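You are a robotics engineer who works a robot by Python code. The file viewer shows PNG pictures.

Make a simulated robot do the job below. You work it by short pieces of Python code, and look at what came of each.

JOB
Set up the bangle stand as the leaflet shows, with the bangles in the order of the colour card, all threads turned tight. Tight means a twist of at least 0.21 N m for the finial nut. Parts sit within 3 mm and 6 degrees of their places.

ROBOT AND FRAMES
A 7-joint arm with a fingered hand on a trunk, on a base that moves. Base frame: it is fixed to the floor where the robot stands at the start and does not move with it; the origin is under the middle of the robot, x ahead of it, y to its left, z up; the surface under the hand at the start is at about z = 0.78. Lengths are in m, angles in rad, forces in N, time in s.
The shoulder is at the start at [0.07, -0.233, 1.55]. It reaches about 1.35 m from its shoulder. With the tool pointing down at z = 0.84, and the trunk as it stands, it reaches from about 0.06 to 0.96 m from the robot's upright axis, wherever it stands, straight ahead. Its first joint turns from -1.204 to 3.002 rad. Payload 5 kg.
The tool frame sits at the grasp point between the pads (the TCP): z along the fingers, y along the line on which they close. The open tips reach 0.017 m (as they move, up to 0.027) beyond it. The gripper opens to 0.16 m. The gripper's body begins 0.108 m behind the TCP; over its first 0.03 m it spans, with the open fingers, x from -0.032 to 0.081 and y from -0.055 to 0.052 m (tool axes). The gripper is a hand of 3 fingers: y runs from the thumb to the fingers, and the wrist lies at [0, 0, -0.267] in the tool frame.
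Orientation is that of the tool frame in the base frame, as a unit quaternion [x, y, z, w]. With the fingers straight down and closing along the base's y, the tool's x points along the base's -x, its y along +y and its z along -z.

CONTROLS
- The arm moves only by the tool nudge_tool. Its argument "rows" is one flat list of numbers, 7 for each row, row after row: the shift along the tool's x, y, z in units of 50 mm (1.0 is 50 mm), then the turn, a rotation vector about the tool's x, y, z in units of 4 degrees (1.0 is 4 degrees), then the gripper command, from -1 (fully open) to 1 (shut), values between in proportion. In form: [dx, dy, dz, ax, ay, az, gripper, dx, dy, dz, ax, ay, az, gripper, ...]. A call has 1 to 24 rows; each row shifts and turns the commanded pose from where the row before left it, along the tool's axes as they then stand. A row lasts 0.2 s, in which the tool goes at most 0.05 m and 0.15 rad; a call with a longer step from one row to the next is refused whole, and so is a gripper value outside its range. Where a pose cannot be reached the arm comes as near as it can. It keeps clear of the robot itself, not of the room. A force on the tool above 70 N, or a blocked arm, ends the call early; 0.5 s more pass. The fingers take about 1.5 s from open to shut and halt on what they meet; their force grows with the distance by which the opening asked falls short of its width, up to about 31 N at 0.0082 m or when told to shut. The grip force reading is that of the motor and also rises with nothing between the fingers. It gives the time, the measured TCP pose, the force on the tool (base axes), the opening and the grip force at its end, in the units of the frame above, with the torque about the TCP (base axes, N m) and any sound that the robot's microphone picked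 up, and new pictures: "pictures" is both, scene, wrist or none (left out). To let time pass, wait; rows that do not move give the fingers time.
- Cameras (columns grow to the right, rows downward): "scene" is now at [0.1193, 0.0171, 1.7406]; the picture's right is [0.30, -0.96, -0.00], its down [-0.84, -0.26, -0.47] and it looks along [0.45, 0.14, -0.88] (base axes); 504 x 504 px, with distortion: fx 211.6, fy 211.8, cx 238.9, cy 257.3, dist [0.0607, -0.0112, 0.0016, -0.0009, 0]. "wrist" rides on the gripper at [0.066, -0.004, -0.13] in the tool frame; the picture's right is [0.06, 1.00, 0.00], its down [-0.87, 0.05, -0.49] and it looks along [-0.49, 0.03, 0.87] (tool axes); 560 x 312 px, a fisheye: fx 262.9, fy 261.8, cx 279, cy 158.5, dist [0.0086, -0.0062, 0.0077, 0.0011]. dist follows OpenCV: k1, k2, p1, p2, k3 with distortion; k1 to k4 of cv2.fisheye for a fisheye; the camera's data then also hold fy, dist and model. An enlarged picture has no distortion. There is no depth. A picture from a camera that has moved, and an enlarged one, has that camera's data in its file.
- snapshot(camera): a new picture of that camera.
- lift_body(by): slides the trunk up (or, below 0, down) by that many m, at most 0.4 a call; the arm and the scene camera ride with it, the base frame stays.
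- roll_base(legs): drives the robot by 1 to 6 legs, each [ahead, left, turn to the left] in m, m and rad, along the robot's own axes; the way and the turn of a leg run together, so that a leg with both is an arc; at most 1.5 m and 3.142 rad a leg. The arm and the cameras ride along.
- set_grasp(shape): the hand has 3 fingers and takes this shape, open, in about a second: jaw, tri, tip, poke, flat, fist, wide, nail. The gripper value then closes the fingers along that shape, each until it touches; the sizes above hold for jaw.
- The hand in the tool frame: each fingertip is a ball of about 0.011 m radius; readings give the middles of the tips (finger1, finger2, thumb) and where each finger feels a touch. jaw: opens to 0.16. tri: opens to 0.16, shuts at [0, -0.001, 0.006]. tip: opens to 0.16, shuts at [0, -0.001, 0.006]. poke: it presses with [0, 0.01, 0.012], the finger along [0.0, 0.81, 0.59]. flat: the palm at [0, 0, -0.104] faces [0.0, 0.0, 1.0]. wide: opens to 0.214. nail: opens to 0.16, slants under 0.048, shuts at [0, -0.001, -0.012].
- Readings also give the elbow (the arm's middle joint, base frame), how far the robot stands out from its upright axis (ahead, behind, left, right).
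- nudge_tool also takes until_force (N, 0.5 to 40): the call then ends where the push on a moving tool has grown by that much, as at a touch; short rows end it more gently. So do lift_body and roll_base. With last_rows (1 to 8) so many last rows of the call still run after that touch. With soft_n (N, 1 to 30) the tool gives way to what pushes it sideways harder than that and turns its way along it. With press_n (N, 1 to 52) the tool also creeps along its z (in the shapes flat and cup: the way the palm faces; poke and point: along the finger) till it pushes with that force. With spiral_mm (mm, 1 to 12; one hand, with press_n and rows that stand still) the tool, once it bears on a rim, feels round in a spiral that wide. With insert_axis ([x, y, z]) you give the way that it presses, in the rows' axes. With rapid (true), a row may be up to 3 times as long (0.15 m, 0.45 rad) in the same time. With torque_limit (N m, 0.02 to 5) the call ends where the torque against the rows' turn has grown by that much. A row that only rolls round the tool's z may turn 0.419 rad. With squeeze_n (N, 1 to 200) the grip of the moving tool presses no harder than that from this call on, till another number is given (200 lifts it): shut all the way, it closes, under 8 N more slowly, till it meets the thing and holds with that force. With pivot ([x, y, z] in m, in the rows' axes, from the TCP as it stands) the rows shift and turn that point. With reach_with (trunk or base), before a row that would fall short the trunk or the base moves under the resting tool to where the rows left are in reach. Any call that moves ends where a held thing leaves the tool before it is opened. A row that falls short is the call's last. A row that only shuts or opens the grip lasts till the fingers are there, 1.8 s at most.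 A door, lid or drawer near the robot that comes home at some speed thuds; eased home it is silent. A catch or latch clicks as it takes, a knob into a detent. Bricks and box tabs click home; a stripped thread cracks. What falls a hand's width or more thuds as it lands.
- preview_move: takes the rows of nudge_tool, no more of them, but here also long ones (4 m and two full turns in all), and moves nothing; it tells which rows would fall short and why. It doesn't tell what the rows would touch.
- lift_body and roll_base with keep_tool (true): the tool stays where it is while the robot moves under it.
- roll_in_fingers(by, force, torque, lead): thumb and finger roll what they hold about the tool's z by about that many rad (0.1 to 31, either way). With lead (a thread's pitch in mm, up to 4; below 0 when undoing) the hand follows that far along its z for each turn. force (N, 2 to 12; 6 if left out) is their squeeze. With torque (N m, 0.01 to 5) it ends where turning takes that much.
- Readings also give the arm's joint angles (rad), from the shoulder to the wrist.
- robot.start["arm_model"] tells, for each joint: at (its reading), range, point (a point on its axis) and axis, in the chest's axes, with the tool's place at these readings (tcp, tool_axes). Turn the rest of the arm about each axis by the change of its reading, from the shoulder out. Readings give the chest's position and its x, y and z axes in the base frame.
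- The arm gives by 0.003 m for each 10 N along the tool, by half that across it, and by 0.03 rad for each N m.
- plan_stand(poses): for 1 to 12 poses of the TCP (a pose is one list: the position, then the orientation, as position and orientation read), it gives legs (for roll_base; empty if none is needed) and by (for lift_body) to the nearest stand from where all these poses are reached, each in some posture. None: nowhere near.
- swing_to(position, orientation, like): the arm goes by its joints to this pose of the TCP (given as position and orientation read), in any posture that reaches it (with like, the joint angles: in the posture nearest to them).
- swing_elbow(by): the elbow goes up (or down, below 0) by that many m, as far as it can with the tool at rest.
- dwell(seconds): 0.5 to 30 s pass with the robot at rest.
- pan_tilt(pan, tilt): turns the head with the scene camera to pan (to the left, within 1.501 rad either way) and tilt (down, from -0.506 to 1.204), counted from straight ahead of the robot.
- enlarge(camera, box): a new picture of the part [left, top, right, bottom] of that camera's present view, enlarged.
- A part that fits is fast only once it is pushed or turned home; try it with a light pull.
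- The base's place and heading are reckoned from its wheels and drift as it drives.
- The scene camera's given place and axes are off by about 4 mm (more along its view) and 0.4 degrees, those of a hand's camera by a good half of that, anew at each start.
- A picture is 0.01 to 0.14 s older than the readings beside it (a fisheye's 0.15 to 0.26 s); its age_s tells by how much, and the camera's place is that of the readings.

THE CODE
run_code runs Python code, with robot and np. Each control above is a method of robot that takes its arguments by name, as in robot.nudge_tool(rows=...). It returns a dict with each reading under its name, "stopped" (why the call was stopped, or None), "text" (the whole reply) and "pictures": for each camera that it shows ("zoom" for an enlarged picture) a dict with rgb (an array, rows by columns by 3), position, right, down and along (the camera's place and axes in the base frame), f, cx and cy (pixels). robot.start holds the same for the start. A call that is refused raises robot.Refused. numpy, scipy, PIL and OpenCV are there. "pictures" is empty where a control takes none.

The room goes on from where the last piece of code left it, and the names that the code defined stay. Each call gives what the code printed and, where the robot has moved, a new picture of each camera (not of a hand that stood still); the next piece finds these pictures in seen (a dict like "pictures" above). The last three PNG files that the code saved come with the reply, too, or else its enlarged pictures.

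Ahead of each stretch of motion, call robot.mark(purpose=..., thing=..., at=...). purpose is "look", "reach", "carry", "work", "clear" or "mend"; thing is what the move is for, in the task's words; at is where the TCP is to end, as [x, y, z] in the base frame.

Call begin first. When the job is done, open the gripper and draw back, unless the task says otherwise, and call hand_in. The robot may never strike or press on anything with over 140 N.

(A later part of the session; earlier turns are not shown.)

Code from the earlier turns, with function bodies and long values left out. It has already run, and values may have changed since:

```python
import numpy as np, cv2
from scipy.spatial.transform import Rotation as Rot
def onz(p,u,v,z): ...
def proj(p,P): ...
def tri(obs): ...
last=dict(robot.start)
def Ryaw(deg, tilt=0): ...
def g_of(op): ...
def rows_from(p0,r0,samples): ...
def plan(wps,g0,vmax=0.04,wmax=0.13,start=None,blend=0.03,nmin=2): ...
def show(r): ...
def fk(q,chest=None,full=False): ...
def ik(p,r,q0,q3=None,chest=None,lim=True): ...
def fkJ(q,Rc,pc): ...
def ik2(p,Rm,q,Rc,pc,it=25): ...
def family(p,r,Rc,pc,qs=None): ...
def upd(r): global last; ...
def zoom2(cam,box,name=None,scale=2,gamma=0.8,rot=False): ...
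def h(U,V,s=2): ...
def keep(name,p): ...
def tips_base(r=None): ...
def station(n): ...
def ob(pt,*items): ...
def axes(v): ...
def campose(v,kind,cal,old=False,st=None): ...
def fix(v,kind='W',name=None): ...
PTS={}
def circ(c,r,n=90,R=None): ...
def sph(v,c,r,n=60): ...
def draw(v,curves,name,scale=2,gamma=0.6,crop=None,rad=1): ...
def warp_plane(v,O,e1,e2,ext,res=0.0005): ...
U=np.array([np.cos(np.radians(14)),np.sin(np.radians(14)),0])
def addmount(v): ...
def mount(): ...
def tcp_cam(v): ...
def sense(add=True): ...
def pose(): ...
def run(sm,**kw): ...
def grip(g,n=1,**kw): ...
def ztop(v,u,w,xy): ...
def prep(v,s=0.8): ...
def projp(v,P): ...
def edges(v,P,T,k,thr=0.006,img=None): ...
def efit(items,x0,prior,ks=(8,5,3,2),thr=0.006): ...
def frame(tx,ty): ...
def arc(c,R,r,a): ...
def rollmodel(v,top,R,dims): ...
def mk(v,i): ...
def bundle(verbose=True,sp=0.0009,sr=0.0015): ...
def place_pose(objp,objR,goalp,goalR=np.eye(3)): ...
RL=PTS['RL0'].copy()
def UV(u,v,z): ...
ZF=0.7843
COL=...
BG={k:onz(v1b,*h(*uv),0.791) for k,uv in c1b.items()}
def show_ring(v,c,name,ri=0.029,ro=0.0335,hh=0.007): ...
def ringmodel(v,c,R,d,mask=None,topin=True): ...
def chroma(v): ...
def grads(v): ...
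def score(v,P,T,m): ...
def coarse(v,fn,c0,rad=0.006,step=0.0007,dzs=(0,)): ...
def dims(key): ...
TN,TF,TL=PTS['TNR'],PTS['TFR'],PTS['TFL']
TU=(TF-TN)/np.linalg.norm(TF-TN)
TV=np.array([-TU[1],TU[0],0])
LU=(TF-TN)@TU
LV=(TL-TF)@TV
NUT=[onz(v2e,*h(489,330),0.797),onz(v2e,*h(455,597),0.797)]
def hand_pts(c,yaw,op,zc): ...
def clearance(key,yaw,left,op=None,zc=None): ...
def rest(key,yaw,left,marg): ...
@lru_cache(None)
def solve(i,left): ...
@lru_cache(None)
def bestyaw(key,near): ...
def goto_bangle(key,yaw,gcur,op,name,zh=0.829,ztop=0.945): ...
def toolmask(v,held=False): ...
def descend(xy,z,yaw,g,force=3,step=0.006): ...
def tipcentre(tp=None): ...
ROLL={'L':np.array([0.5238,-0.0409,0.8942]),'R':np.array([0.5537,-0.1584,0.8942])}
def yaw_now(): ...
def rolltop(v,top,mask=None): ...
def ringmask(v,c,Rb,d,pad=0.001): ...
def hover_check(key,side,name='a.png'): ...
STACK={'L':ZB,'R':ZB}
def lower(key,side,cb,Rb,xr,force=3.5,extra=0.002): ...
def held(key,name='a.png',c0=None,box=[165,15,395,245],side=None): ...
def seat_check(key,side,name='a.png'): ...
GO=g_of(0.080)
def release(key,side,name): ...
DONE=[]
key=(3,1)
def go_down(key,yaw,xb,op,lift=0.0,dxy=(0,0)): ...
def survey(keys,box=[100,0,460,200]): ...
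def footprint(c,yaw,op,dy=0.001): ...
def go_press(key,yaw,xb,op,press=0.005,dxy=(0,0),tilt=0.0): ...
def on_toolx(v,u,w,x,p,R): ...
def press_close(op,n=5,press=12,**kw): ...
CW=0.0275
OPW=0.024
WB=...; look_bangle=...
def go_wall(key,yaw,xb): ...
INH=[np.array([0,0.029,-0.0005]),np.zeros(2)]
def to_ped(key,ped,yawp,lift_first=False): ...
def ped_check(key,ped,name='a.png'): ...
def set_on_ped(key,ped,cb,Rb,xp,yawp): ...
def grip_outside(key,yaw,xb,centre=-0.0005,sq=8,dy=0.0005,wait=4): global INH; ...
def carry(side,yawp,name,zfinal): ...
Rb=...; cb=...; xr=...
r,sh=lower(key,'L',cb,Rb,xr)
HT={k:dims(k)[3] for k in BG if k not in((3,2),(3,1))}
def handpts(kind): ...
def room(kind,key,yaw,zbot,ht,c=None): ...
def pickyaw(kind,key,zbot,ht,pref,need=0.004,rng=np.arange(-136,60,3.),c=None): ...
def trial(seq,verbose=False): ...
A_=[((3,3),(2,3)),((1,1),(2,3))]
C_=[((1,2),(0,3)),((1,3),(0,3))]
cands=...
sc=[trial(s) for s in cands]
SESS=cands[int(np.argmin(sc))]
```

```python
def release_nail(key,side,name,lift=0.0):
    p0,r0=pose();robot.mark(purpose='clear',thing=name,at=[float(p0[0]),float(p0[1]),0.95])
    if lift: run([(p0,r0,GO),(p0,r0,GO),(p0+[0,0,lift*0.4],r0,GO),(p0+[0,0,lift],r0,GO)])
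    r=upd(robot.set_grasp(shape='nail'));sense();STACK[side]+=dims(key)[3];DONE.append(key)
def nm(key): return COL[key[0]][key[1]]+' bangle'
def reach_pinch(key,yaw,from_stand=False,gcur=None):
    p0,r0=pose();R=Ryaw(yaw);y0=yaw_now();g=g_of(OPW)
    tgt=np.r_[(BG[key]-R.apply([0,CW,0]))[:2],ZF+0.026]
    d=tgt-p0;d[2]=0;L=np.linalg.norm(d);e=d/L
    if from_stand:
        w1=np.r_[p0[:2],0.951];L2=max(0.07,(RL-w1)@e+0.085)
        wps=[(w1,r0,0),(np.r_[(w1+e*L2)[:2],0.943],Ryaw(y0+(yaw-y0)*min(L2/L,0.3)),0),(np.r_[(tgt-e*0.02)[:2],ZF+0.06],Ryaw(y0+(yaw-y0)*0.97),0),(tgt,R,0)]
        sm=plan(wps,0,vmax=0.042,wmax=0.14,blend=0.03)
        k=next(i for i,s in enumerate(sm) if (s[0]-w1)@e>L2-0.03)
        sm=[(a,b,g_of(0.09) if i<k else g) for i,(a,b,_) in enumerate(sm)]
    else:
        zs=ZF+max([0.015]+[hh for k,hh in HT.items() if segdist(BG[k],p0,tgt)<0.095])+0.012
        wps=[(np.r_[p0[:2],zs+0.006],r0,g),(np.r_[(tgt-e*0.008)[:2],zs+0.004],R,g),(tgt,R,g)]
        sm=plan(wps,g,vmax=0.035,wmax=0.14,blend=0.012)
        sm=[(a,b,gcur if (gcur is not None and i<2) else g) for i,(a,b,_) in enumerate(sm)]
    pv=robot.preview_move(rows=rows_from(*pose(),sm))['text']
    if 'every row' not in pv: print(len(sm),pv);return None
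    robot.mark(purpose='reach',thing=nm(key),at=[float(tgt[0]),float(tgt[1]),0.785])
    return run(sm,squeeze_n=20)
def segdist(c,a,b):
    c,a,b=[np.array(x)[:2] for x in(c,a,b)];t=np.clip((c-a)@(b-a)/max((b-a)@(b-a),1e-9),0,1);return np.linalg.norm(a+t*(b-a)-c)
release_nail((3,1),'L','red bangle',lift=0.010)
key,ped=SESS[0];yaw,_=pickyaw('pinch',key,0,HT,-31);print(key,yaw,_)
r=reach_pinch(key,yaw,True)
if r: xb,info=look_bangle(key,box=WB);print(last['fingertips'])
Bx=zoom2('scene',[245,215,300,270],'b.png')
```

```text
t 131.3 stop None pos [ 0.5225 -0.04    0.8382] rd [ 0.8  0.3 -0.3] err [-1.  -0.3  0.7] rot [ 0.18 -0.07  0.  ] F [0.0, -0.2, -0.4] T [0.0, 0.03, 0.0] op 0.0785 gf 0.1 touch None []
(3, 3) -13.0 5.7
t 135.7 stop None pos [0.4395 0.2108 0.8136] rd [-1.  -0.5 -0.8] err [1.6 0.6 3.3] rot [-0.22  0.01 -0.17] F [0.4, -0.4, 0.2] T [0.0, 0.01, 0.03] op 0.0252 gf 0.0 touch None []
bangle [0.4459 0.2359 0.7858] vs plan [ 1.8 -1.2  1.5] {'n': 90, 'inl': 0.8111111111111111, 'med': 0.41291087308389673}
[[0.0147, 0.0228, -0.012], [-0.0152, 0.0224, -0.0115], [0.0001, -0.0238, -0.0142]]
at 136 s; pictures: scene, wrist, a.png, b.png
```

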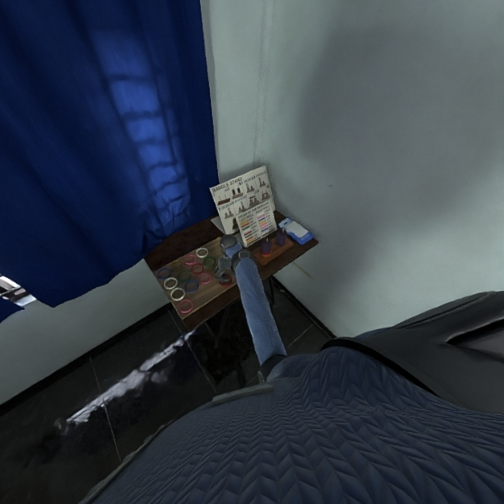

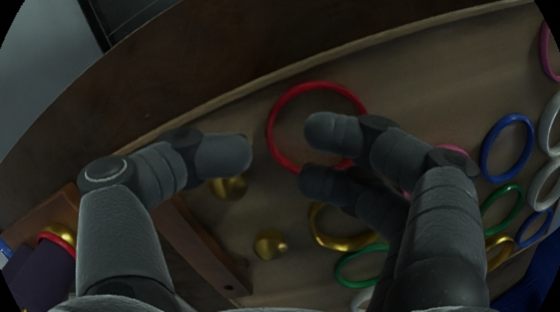

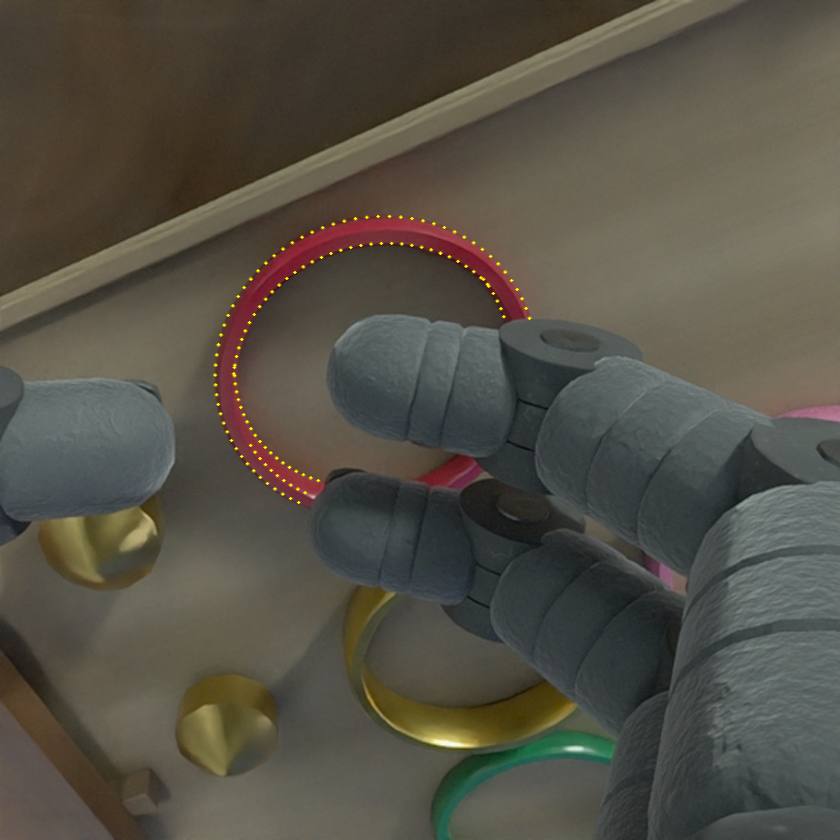

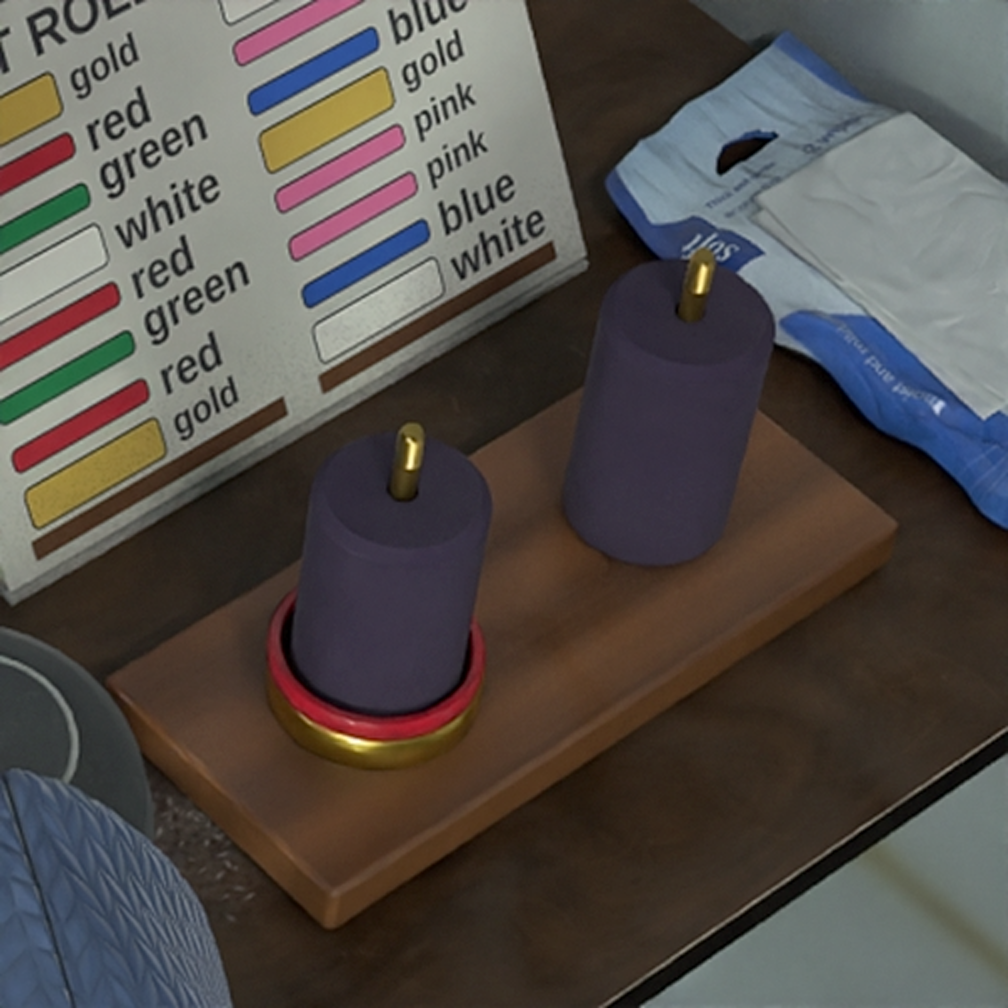

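```python
ROLLP=Rot.from_euler('x',-2.0,degrees=True)
def pinch(key,yaw,xb):
    global INH
    R=Ryaw(yaw)*ROLLP;xy=(xb-Ryaw(yaw).apply([0,CW-0.0005,0]))[:2];g=g_of(OPW)
    p0,r0=pose();z=xb[2]-0.005;dz=p0[2]-z;n=int(np.ceil((dz-0.004)/0.005))
    sm=[(np.r_[xy,p0[2]-0.004-(dz-0.004)*i/n],R,g) for i in range(n+1)]
    r=run(sm,until_force=3)
    xb2,info=look_bangle(key,None,rad=0.004,box=WB,c0=xb)
    t=Ryaw(yaw).inv().apply(xb2-pose()[0]);print('in tool',(t*1000).round(1),'tips',last['fingertips'])
    if not(t[2]<0.002 and abs(t[0])<0.0035 and 0.022<t[1]<0.032 and info['inl']>0.65): print('NOT SEATED');return False
    r=grip(1.0,squeeze_n=4.5,press_n=3)
    INH=[np.array([t[0]*0.3,0.025,0.0]),np.array([np.radians(2),0])]
    ok=r.get('touch') and all(x is not None for x in r['touch']) and 0.003<r['opening']<0.009
    if not ok: print('BAD PINCH');return False
    cb,Rb,info,v=held(key,None,box=WB)
    del HT[key]
    return True
def to_ped(key,ped,yawp):
    p0,r0=pose();R=Ryaw(yawp)*ROLLP;off=Ryaw(yawp).apply([INH[0][0],0.0243,0])
    tgt=np.r_[(BG[ped]-off)[:2],ZF+HT[ped]+0.016]
    c0=p0+r0.apply([0,0.025,0])
    zs=ZF+max([HT[ped]]+[hh for k,hh in HT.items() if segdist(BG[k],c0,BG[ped])<0.085 or segdist(BG[k],p0,tgt)<0.09])+0.019
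    d=tgt-p0;d[2]=0;L=np.linalg.norm(d)
    sm=plan([(np.r_[p0[:2],zs],r0,1),(np.r_[(tgt-d/L*0.01)[:2],zs],R,1),(tgt,R,1)],1,vmax=0.032,wmax=0.12,blend=0.010)
    sm=[(p0+[0,0,0.004],r0,1)]+sm
    robot.mark(purpose='carry',thing=nm(key)+' onto a thick bangle in the tray, to be gripped from outside',at=[float(tgt[0]),float(tgt[1]),float(ZF+HT[ped])])
    r=run(sm)
    INH[0]=np.array([INH[0][0],0.0245,0.0025]);INH[1]=np.array([np.radians(5),0])
    return r
TOPK={k:k for k in BG};TOPC={}
def ped_check(key,ped,name='a.png'):
    cb,Rb,info,v=held(key,None,box=WB);tm=toolmask(v);rm=ringmask(v,cb,Rb,dims(key),pad=0.0005);m=lambda P:tm(P)&rm(P)
    d=dims(TOPK[ped]);c0=BG[ped]+[0,0,HT[ped]-d[3]]
    # the pose noise of this stop is removed with the other bangles in view
    c=coarse(v,lambda c:ringmodel(v,c,np.eye(3),d,m),c0,rad=0.004,step=0.0006)
    x,inf2=efit([(v,lambda x:ringmodel(v,x,np.eye(3),d,m))],c,[.0015,.0015,.001],ks=(3,2,2))
    print('pedestal',x,((x-c0)*1000).round(1),inf2,'offset',((x-cb)*1000).round(1))
    P,T,k=ringmodel(v,x,np.eye(3),d,m)
    draw(v,[v['_ring'],P[k]],name,scale=1.5)
    return cb,Rb,x+[0,0,d[3]],info,inf2
if pinch(key,yaw,xb):
    yawp,_=pickyaw('pinch',ped,HT[ped],HT,yaw);print(yawp,_)
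    r=to_ped(key,ped,yawp)
    cb,Rb,xp,i1,i2=ped_check(key,ped)
```

```text
t 137.7 stop stopped in row 7: the force on the tool changed by as much as was asked; the commanded pose now lies on the row's line, as far along as the tool got pos [0.4405 0.2073 0.7854] rd [-0.4 -0.3 -1.1] err [ 0.7 -2.3  4.6] rot [-0.1   0.06 -0.02] F [0.7, -0.2, 2.4] T [-0.08, -0.01, 0.04] op 0.0246 gf 0.3 touch [None, None, [-0.0002, -0.0242, -0.0016]] []
bangle [0.4457 0.2349 0.7853] vs plan [-0.2 -1.  -0.5] {'n': 65, 'inl': 0.7692307692307693, 'med': 0.4135150294056608}
in tool [ 1.2 28.   0.2] tips [[0.0147, 0.0228, -0.012], [-0.0152, 0.0224, -0.0115], [0.0001, -0.0238, -0.0142]]
t 139.1 stop None pos [0.4403 0.2072 0.7852] F [0.1, -0.7, 0.9] T [-0.02, -0.03, 0.01] op 0.0077 gf 3.2 tips [[0.0154, 0.0139, -0.0127], [-0.0151, 0.0131, -0.0115], [-0.0004, -0.0173, -0.0141]] touch [[0.0222, 0.0058, -0.0029], [-0.0212, 0.0062, -0.0035], [0.0011, -0.01, -0.008]] []
held [0.4464 0.2315 0.787 ] in tool [-0.4 25.1 -0.9] tilt 3.7 [0.6 3.5] {'n': 58, 'inl': 0.8620689655172413, 'med': 0.2495825364069779}
-13.0 5.6
t 140.9 stop None pos [0.5181 0.2336 0.8125] rd [-0.5 -0.6  1.4] err [ 2.7  1.1 -2.8] rot [0.02 0.25 0.03] F [0.3, -0.1, 0.7] T [0.02, 0.01, -0.04] op 0.0065 gf 2.5 touch [[0.0211, 0.0066, -0.003], [-0.0207, 0.0057, -0.0035], [0.0016, -0.0085, -0.006]] []
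held [0.5233 0.2572 0.8085] in tool [ 0.2 24.   4.9] tilt 6.1 [ 7.9 -0.9] {'n': 67, 'inl': 0.8656716417910447, 'med': 0.16148590967082788}
pedestal [0.5233 0.2562 0.7843] [2.  0.1 0. ] {'n': 35, 'inl': 0.8571428571428571, 'med': 0.19391488252194913} offset [ -0.1  -1.  -24.1]
at 141 s; pictures: scene, wrist, a.png
```

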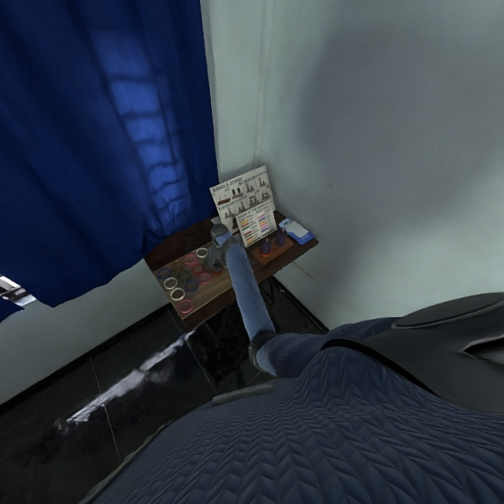

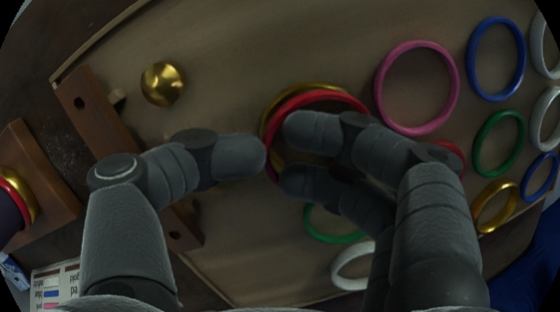

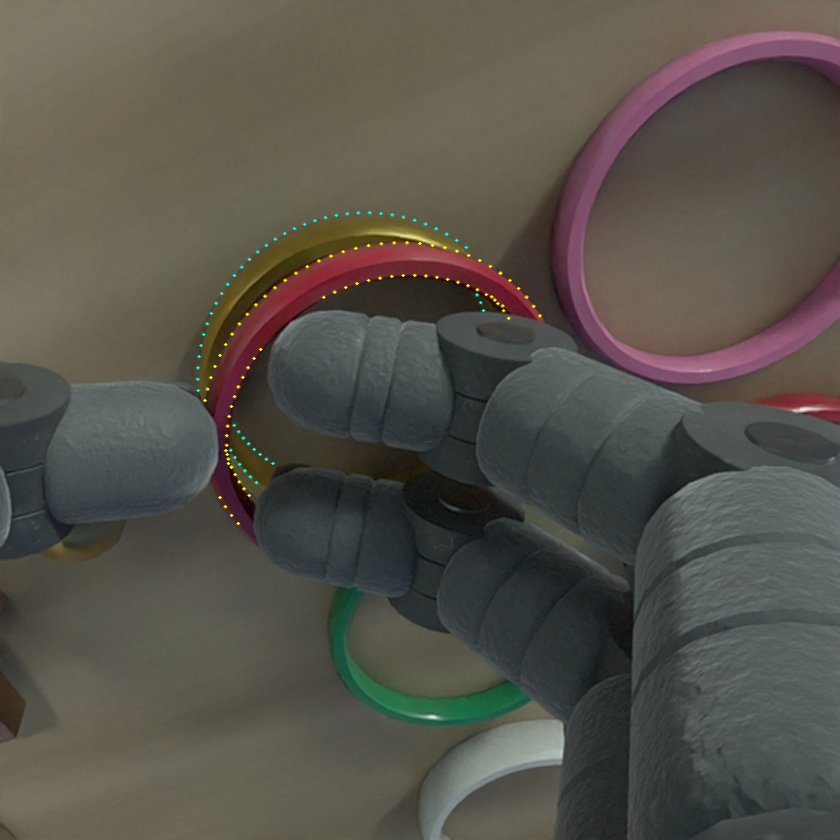

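```python
def set_on_ped(key,ped,cb,Rb,xp):
    p0,r0=pose();tilt=np.arccos(Rb[2,2]);dz=cb[2]-xp[2]+0.030*np.sin(tilt)*0.8
    d=np.r_[(xp-cb)[:2],0]
    sm=[(p0+d-[0,0,0.003],r0,1),(p0+d-[0,0,dz*0.65],r0,1),(p0+d-[0,0,dz],r0,1)]
    r=run(sm,until_force=2.5)
    if pose()[0][2]-(p0[2]-dz)>0.006: print('STOPPED HIGH');return False
    robot.mark(purpose='clear',thing=nm(key),at=[float(p0[0]),float(p0[1]),float(p0[2]+0.005)])
    r=grip(g_of(0.016))
    BG[key]=np.r_[BG[ped][:2],ZF+HT[ped]];HT[ped]+=dims(key)[3];UNDER[key]=ped;TOPK[ped]=key
    return True
UNDER={}
if set_on_ped(key,ped,cb,Rb,xp):
    key,ped=SESS[1];yaw,_=pickyaw('pinch',key,0,HT,yaw_now());print(key,yaw,_)
    r=reach_pinch(key,yaw,False,g_of(0.016))
    if r: xb,info=look_bangle(key,box=WB);print(last['fingertips'])
    v,out=survey([(1,2),(2,2),(2,1),(1,0),(0,1),(0,0)],box=[60,0,500,230])
    draw(v,[],'b.png',scale=1.5)
```

```text
t 142.0 stop None pos [0.516  0.2322 0.803 ] rd [ 0.7  0.1 -0.7] err [-2.  -0.4  2.1] rot [ 0.1   0.01 -0.06] F [-0.2, -0.2, 0.5] T [0.02, 0.04, 0.02] op 0.0063 gf 3.0 touch [[0.0209, 0.0061, -0.0016], [-0.0211, 0.0051, -0.0022], [0.0023, -0.0083, -0.0077]] []
t 143.2 stop None pos [0.5159 0.232  0.8027] F [0.0, -0.1, 1.3] T [-0.01, 0.04, 0.02] op 0.0158 gf 0.1 tips [[0.0147, 0.0193, -0.0121], [-0.0155, 0.0172, -0.0107], [0.0005, -0.0208, -0.0133]] touch None []
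(1, 1) -22.0 3.0
t 145.1 stop None pos [0.5502 0.4031 0.8095] rd [-1.3 -0.7 -0.4] err [ 0.6  0.3 -0.8] rot [ 0.16 -0.07  0.16] F [-0.4, 1.1, 0.9] T [-0.01, 0.01, 0.03] op 0.0221 gf 0.1 touch None []
bangle [0.5611 0.4282 0.7845] vs plan [ 1.2 -0.1  0.2] {'n': 92, 'inl': 0.7608695652173914, 'med': 0.32334554792117104}
[[0.0148, 0.0228, -0.0119], [-0.0147, 0.0221, -0.0112], [-0.0001, -0.0234, -0.0128]]
(1, 2) [ 1.1 -0.5  0. ] {'n': 84, 'inl': 0.9761904761904762, 'med': 0.18133294313633502}
(2, 2) [1.4 0.3 0. ] {'n': 142, 'inl': 0.9014084507042254, 'med': 0.3700349275303153}
(2, 1) [1.  0.5 0. ] {'n': 131, 'inl': 0.9312977099236641, 'med': 0.20226430921388153}
(1, 0) [ 1.5 -1.2  0. ] {'n': 155, 'inl': 0.8129032258064516, 'med': 0.31014421723802343}
at 145 s; pictures: scene, wrist, a.png, b.png
```

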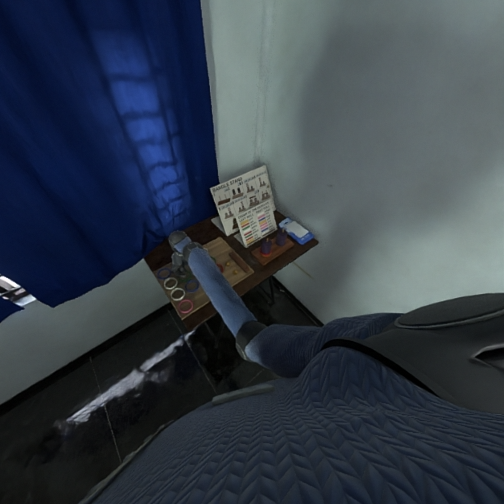

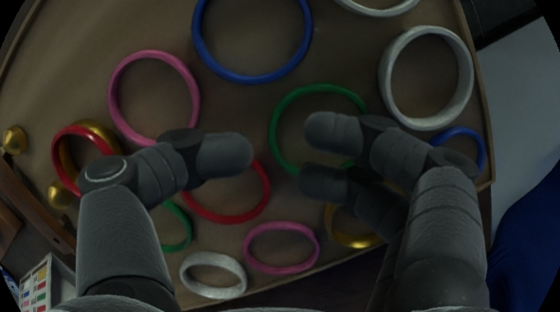

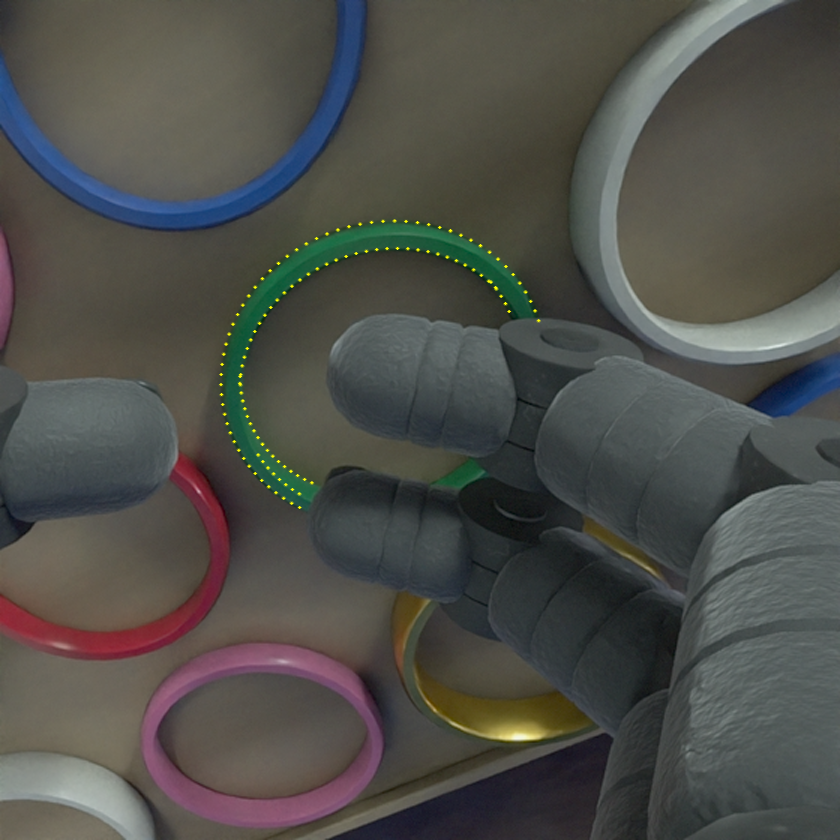

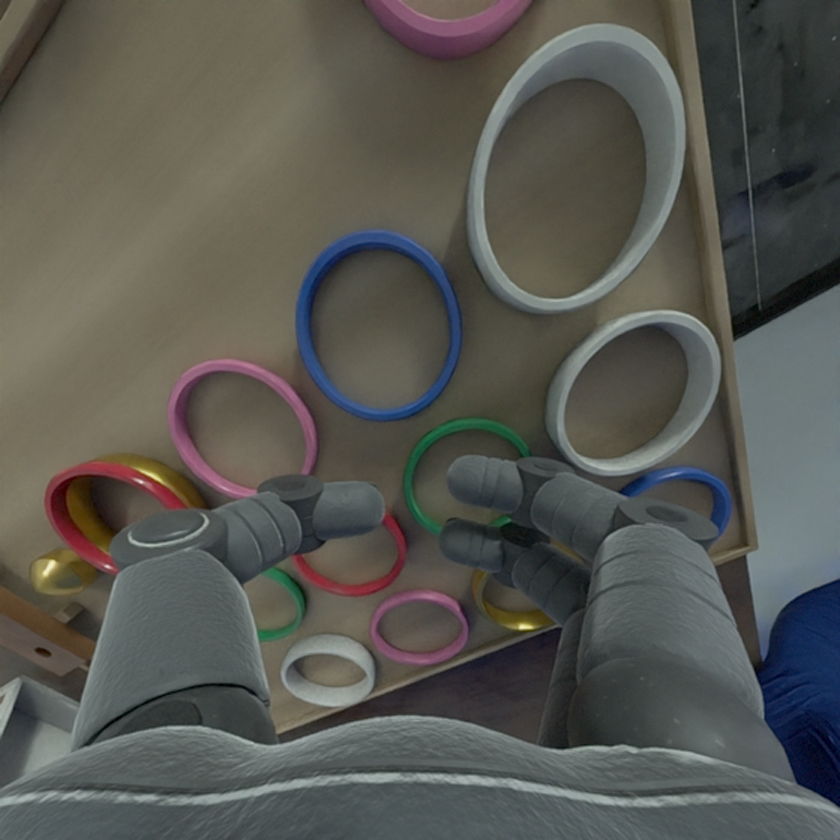

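```python
def check_stack(ped,cam='wrist',name='c.png'):
    key=TOPK[ped];d=dims(key);c0=BG[ped]+[0,0,HT[ped]-d[3]]
    raw=fix(robot.snapshot(camera=cam)['pictures'][cam],cam[0].upper())
    uv=proj(raw,np.vstack([circ(c0,0.05),circ(BG[ped],0.05)]));lo=uv.min(0);hi=uv.max(0)
    Wd,Hh=(560,312) if cam=='wrist' else (504,504)
    box=[int(max(0,lo[0])),int(max(0,lo[1])),int(min(Wd,hi[0])),int(min(Hh,hi[1]))]
    v=fix(keep('tmp2',zoom2(cam,box)),cam[0].upper());m=toolmask(v) if cam=='wrist' else None
    c=coarse(v,lambda c:ringmodel(v,c,np.eye(3),d,m),c0,rad=0.008,step=0.0007)
    x,info=efit([(v,lambda x:ringmodel(v,x[:3],frame(*x[3:]),d,m))],np.r_[c,0,0],[.002,.002,.001,.02,.02],ks=(4,3,2,2))
    print('stack top',nm(key),((x[:3]-c0)*1000).round(1),np.degrees(x[3:]).round(1),info)
    P,T,k=ringmodel(v,x[:3],frame(*x[3:]),d,m);P2,T2,k2=ringmodel(v,BG[ped],np.eye(3),dims(ped),m)
    draw(v,[P[k][::2],P2[k2][::2]],name,scale=1.5);return x
x=check_stack((2,3));x=check_stack((2,3),'scene','b.png')
```

```text
stack top red bangle [ 1.4 -4.6 -5.7] [-0.8 -0.6] {'n': 90, 'inl': 0.7888888888888889, 'med': 0.43667565762529925}
stack top red bangle [0.4 2.  0.6] [ 0.7 -0.6] {'n': 127, 'inl': 0.7795275590551181, 'med': 0.5242950375278461}
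at 145 s; pictures: c.png, b.png
```

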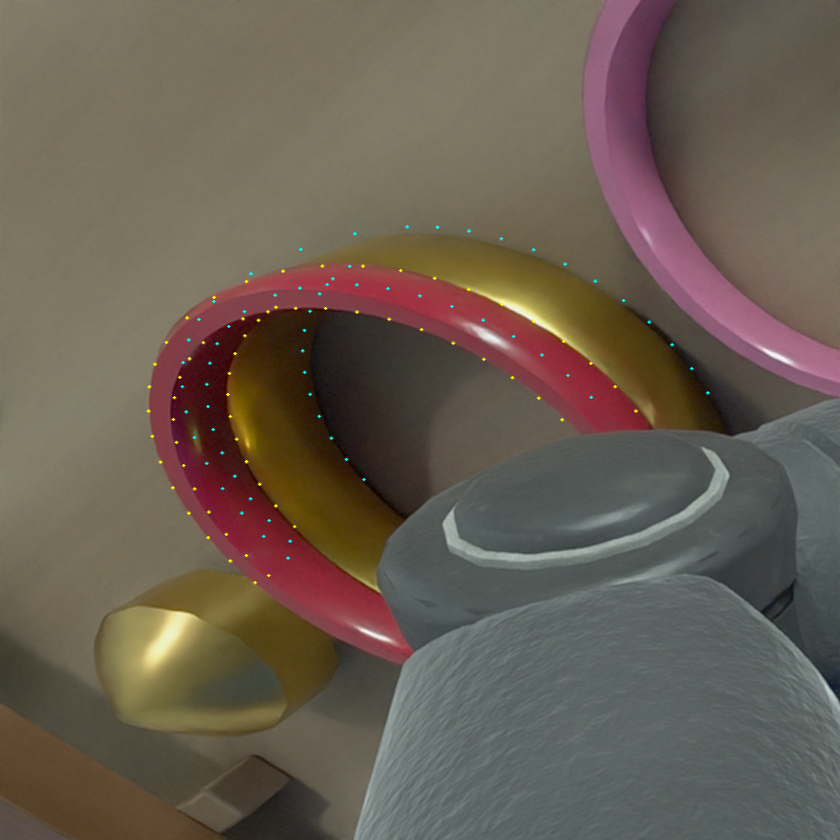

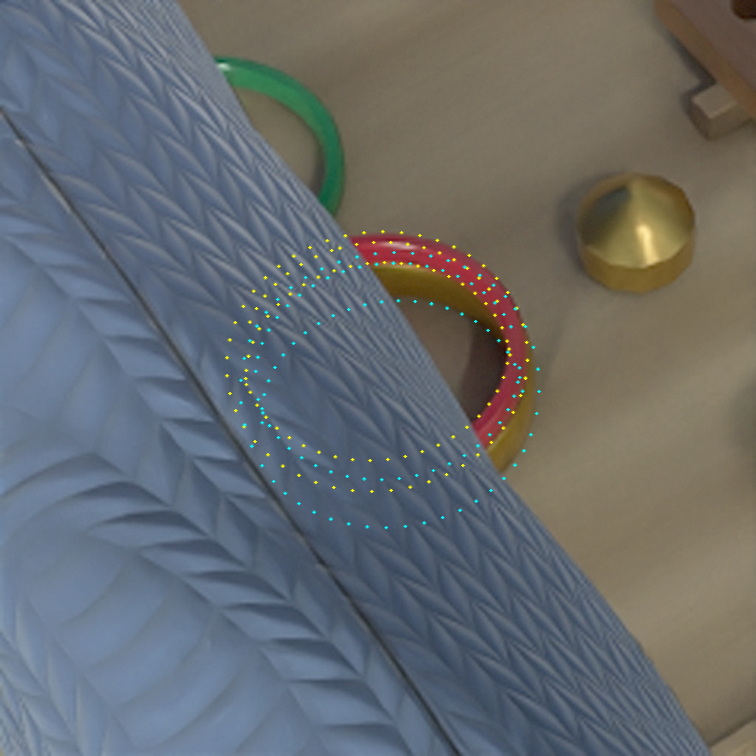

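```python
SQ=6.0
import types
def pinch(key,yaw,xb):
    global INH
    R=Ryaw(yaw)*ROLLP;xy=(xb-Ryaw(yaw).apply([0,CW-0.0005,0]))[:2];g=g_of(OPW)
    p0,r0=pose();z=xb[2]-0.005;dz=p0[2]-z;n=int(np.ceil((dz-0.004)/0.005))
    sm=[(np.r_[xy,p0[2]-0.004-(dz-0.004)*i/n],R,g) for i in range(n+1)]
    r=run(sm,until_force=3)
    xb2,info=look_bangle(key,None,rad=0.004,box=WB,c0=xb)
    t=Ryaw(yaw).inv().apply(xb2-pose()[0]);print('in tool',(t*1000).round(1),'tips',last['fingertips'])
    if not(t[2]<0.002 and abs(t[0])<0.0035 and 0.022<t[1]<0.032 and info['inl']>0.6): print('NOT SEATED');return False
    return pinch_shut(key,t)
def pinch_shut(key,t):
    global INH
    r=grip(1.0,squeeze_n=SQ,press_n=3)
    INH=[np.array([t[0]*0.3,0.025,0.0]),np.array([np.radians(2),0])]
    ok=r.get('touch') and all(x is not None for x in r['touch']) and 0.003<r['opening']<0.009
    if not ok: print('BAD PINCH');return False
    cb,Rb,info,v=held(key,None,box=WB)
    del HT[key]
    return True
def pinch_and_bring(key,ped,yaw,xb):
    if not pinch(key,yaw,xb): return None
    yawp,cl=pickyaw('pinch',ped,HT[ped],HT,yaw);print('pedestal yaw',yawp,cl)
    r=to_ped(key,ped,yawp)
    if r['stopped']: return None
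    return ped_check(key,ped)
res=pinch_and_bring(key,ped,yaw,xb)
```

```text
t 147.1 stop stopped in row 7: the force on the tool changed by as much as was asked; the commanded pose now lies on the row's line, as far along as the tool got pos [0.5489 0.4025 0.7873] rd [1.9 0.3 0.2] err [-2.1 -0.7  7.8] rot [0.06 0.04 0.24] F [0.5, 0.0, 1.2] T [0.0, 0.02, 0.01] op 0.0221 gf 0.0 touch None []
bangle [0.5602 0.4273 0.7846] vs plan [-0.9 -0.9  0.1] {'n': 65, 'inl': 0.7846153846153846, 'med': 0.34720680674671806}
in tool [-1.2 27.3  2.8] tips [[0.0148, 0.0228, -0.0119], [-0.0147, 0.0221, -0.0112], [-0.0001, -0.0234, -0.0128]]
NOT SEATED
at 147 s; pictures: scene, wrist, 290_zoom.png
```

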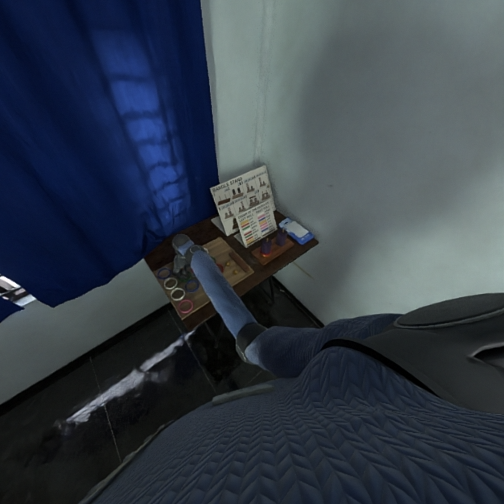

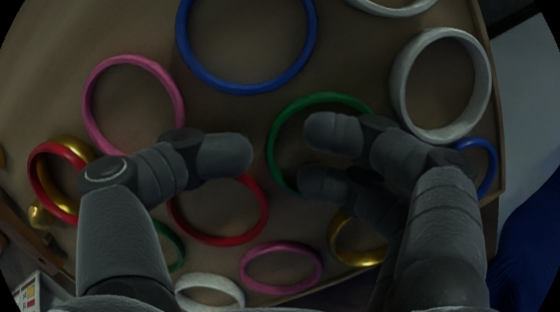

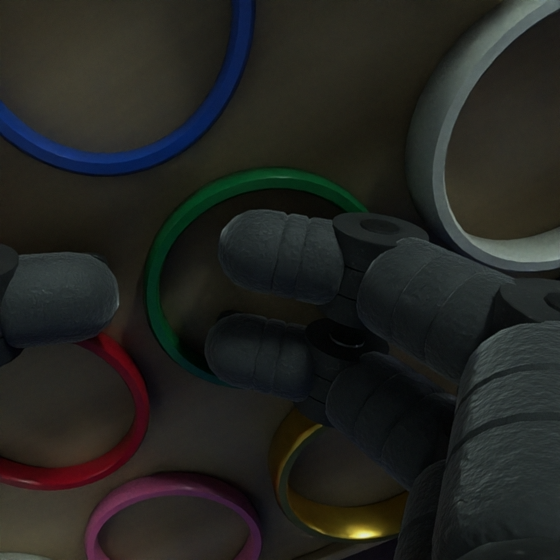

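```python
p0,r0=pose();g=g_of(0.016);R=Ryaw(yaw);sh=R.apply([-0.001,0.001,0])
r=run([(p0+sh+[0,0,0.001],R,g),(p0+sh+[0,0,0.001],R,g),(p0+sh-[0,0,0.002],R,g),(p0+sh-[0,0,0.006],R,g)],until_force=3)
xb2,info=look_bangle(key,None,rad=0.004,box=WB,c0=xb)
t=R.inv().apply(xb2-pose()[0]);print('in tool',(t*1000).round(1),'tips',last['fingertips'])
if t[2]<0.0015 and pinch_shut(key,t):
    yawp,cl=pickyaw('pinch',ped,HT[ped],HT,yaw);print('pedestal yaw',yawp,cl)
    r=to_ped(key,ped,yawp)
    if not r['stopped']: res=ped_check(key,ped)
```

```text
t 148.7 stop stopped in row 4: the force on the tool changed by as much as was asked; the commanded pose now lies on the row's line, as far along as the tool got pos [0.5499 0.4037 0.7852] rd [ 0.4 -0.3 -1.6] err [-0.3  0.7  3.9] rot [-0.18 -0.31 -0.23] F [-0.6, 0.4, 4.5] T [-0.01, 0.02, 0.01] op 0.0164 gf 0.0 touch [[0.0143, 0.0172, -0.0027], [-0.015, 0.0178, -0.0018], [0.0007, -0.0192, -0.002]] []
bangle [0.5593 0.4288 0.7872] vs plan [-1.8  0.6  2.7] {'n': 74, 'inl': 1.0, 'med': 0.20303017289619874}
in tool [ 0.7 26.7 -2. ] tips [[0.0157, 0.0184, -0.0117], [-0.0147, 0.0183, -0.0118], [0.0002, -0.0193, -0.0141]]
t 149.4 stop None pos [0.5488 0.4046 0.7854] F [1.1, 1.8, 4.1] T [0.04, -0.02, -0.03] op 0.0076 gf 6.0 tips [[0.0152, 0.0127, -0.0103], [-0.0152, 0.0137, -0.0113], [-0.0005, -0.0165, -0.013]] touch [[0.0174, 0.0108, -0.0033], [-0.0182, 0.0112, -0.0028], [-0.0018, -0.009, -0.008]] []
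held [0.5596 0.4297 0.7873] in tool [-0.5 27.3 -2. ] tilt 5.6 [-2.9  4.5] {'n': 61, 'inl': 0.9508196721311475, 'med': 0.28887265055402794}
pedestal yaw -22.0 11.2
t 151.9 stop None pos [0.5119 0.233  0.8233] rd [-1.1  0.1 -1.7] err [ 0.2 -0.7 -0. ] rot [0.34 0.13 0.27] F [-1.1, 0.3, 0.7] T [0.0, 0.03, -0.02] op 0.0071 gf 4.0 touch [[0.021, 0.0053, -0.0043], [-0.0218, 0.0079, -0.0032], [-0.002, -0.0056, -0.0073]] []
held [0.5208 0.2568 0.8197] in tool [ 0.5 25.3  4.6] tilt 6.3 [ 8.4 -1.4] {'n': 59, 'inl': 0.9322033898305084, 'med': 0.2002284328132798}
pedestal [0.5225 0.2553 0.7986] [ 1.3 -0.8 -0.7] {'n': 25, 'inl': 0.96, 'med': 0.12236841207765191} offset [  1.7  -1.6 -21. ]
at 152 s; pictures: scene, wrist, a.png
```

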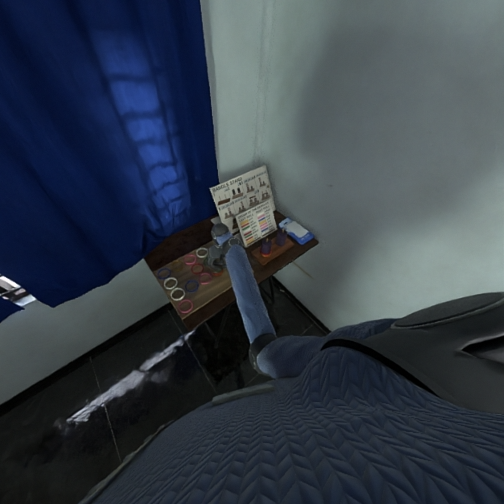

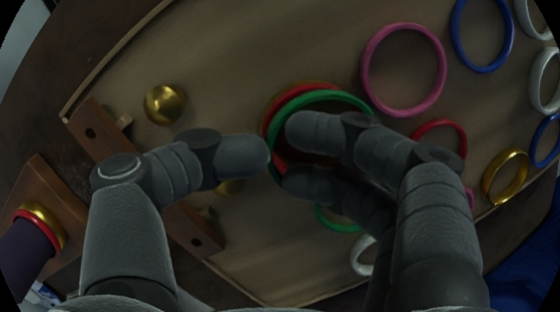

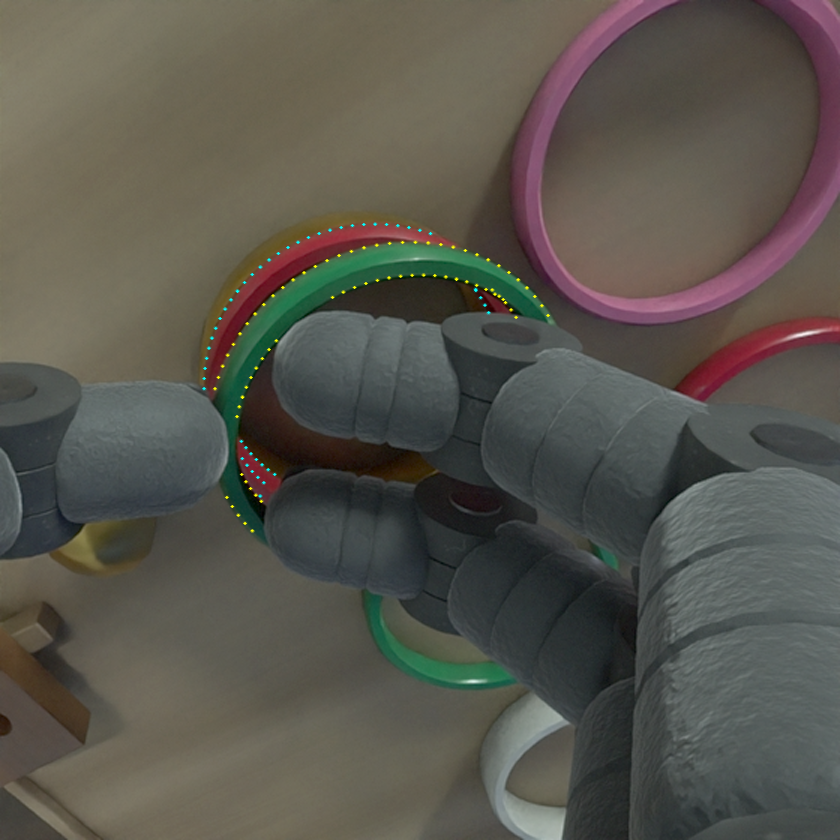

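```python
OPW=0.020;ROLLP=Rot.from_euler('x',-1.0,degrees=True)
def next_pinch(i,res):
    global key,ped,yaw,xb
    cb,Rb,xp,i1,i2=res
    if not set_on_ped(key,ped,cb,Rb,xp): return False
    key,ped=SESS[i];yaw,cl=pickyaw('pinch',key,0,HT,yaw_now(),need=0.007);print('next',key,yaw,cl)
    r=reach_pinch(key,yaw,False,g_of(0.016))
    if not r or r['stopped']: return False
    xb,info=look_bangle(key,'b.png',box=WB)
    return info['inl']>0.65 and np.linalg.norm(xb-BG[key])<0.006
res=pinch_and_bring(key,ped,yaw,xb) if next_pinch(2,res) else None
```

```text
t 153.4 stop stopped in row 3: the force on the tool changed by as much as was asked; the commanded pose now lies on the row's line, as far along as the tool got pos [0.5134 0.2318 0.8084] rd [-0.4 -0.1 -0.6] err [-0.2  0.3  0.8] rot [-0.06 -0.01 -0.08] F [0.4, 1.1, 1.9] T [0.0, 0.0, -0.04] op 0.008 gf 5.2 touch [[0.0209, 0.0064, -0.0033], [-0.0217, 0.007, -0.0036], [-0.0008, -0.0062, -0.0081]] []
t 154.5 stop None pos [0.5131 0.2316 0.8082] F [-0.4, -0.2, 0.7] T [0.02, 0.01, 0.03] op 0.0151 gf 0.0 tips [[0.0149, 0.0179, -0.0119], [-0.0152, 0.0181, -0.012], [0.0006, -0.02, -0.0132]] touch None []
next (2, 2) -28.0 7.6
t 156.1 stop None pos [0.4895 0.3087 0.8094] rd [ 0.7  0.7 -1.8] err [ 0.7  1.  -0.9] rot [-0.1   0.02 -0.24] F [-0.3, 0.6, 0.2] T [0.03, 0.01, 0.0] op 0.0187 gf 0.0 touch None []
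bangle [0.5009 0.3319 0.7846] vs plan [-0.8 -0.1  0.3] {'n': 95, 'inl': 0.8736842105263158, 'med': 0.39430322498030274}
t 158.1 stop stopped in row 7: the force on the tool changed by as much as was asked; the commanded pose now lies on the row's line, as far along as the tool got pos [0.4883 0.3079 0.7842] rd [ 0.5 -1.1  0.6] err [ 0.1 -0.1  4.6] rot [0.07 0.21 0.27] F [0.3, 0.4, 1.8] T [-0.02, 0.01, 0.0] op 0.02 gf 0.1 touch [None, None, [-0.0001, -0.0222, -0.0024]] []
bangle [0.5012 0.3308 0.7846] vs plan [ 0.3 -1.  -0.1] {'n': 74, 'inl': 0.8513513513513513, 'med': 0.22428605915476363}
in tool [-0.6 26.3 -0.4] tips [[0.0158, 0.0197, -0.0121], [-0.0154, 0.0202, -0.0115], [-0.0007, -0.0218, -0.014]]
t 159.7 stop None pos [0.4879 0.3085 0.7852] F [-0.3, -0.5, 3.3] T [0.02, 0.0, -0.03] op 0.0052 gf 6.6 tips [[0.0151, 0.011, -0.0121], [-0.0148, 0.0104, -0.0115], [-0.0015, -0.0166, -0.0134]] touch [[0.021, 0.0066, -0.0051], [-0.021, 0.0069, -0.0048], [-0.0006, -0.0081, -0.0101]] []
held [0.4996 0.3303 0.7864] in tool [-0.3 24.8 -0.7] tilt 2.9 [-1.1  1.9] {'n': 45, 'inl': 0.9111111111111111, 'med': 0.21839944410834639}
pedestal yaw -28.0 16.1
t 162.2 stop None pos [0.626  0.4246 0.8122] rd [-0.5 -0.   0. ] err [ 1.2 -1.7 -3.1] rot [-0.3   0.19 -0.21] F [-0.2, -0.5, 0.0] T [0.0, -0.01, 0.0] op 0.0049 gf 6.0 touch [[0.022, 0.0049, -0.0052], [-0.0205, 0.0045, -0.0045], [-0.0009, -0.0063, -0.0077]] []
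held [0.6367 0.4456 0.8099] in tool [ 0.4 23.5  2.6] tilt 7.5 [ 8.1 -0.7] {'n': 53, 'inl': 0.9622641509433962, 'med': 0.1941973261629465}
pedestal [0.6375 0.4471 0.7838] [ 1.1 -0.5 -0.5] {'n': 37, 'inl': 0.918918918918919, 'med': 0.2124084556631465} offset [  0.8   1.5 -26.1]
at 162 s; pictures: scene, wrist, b.png, a.png
```

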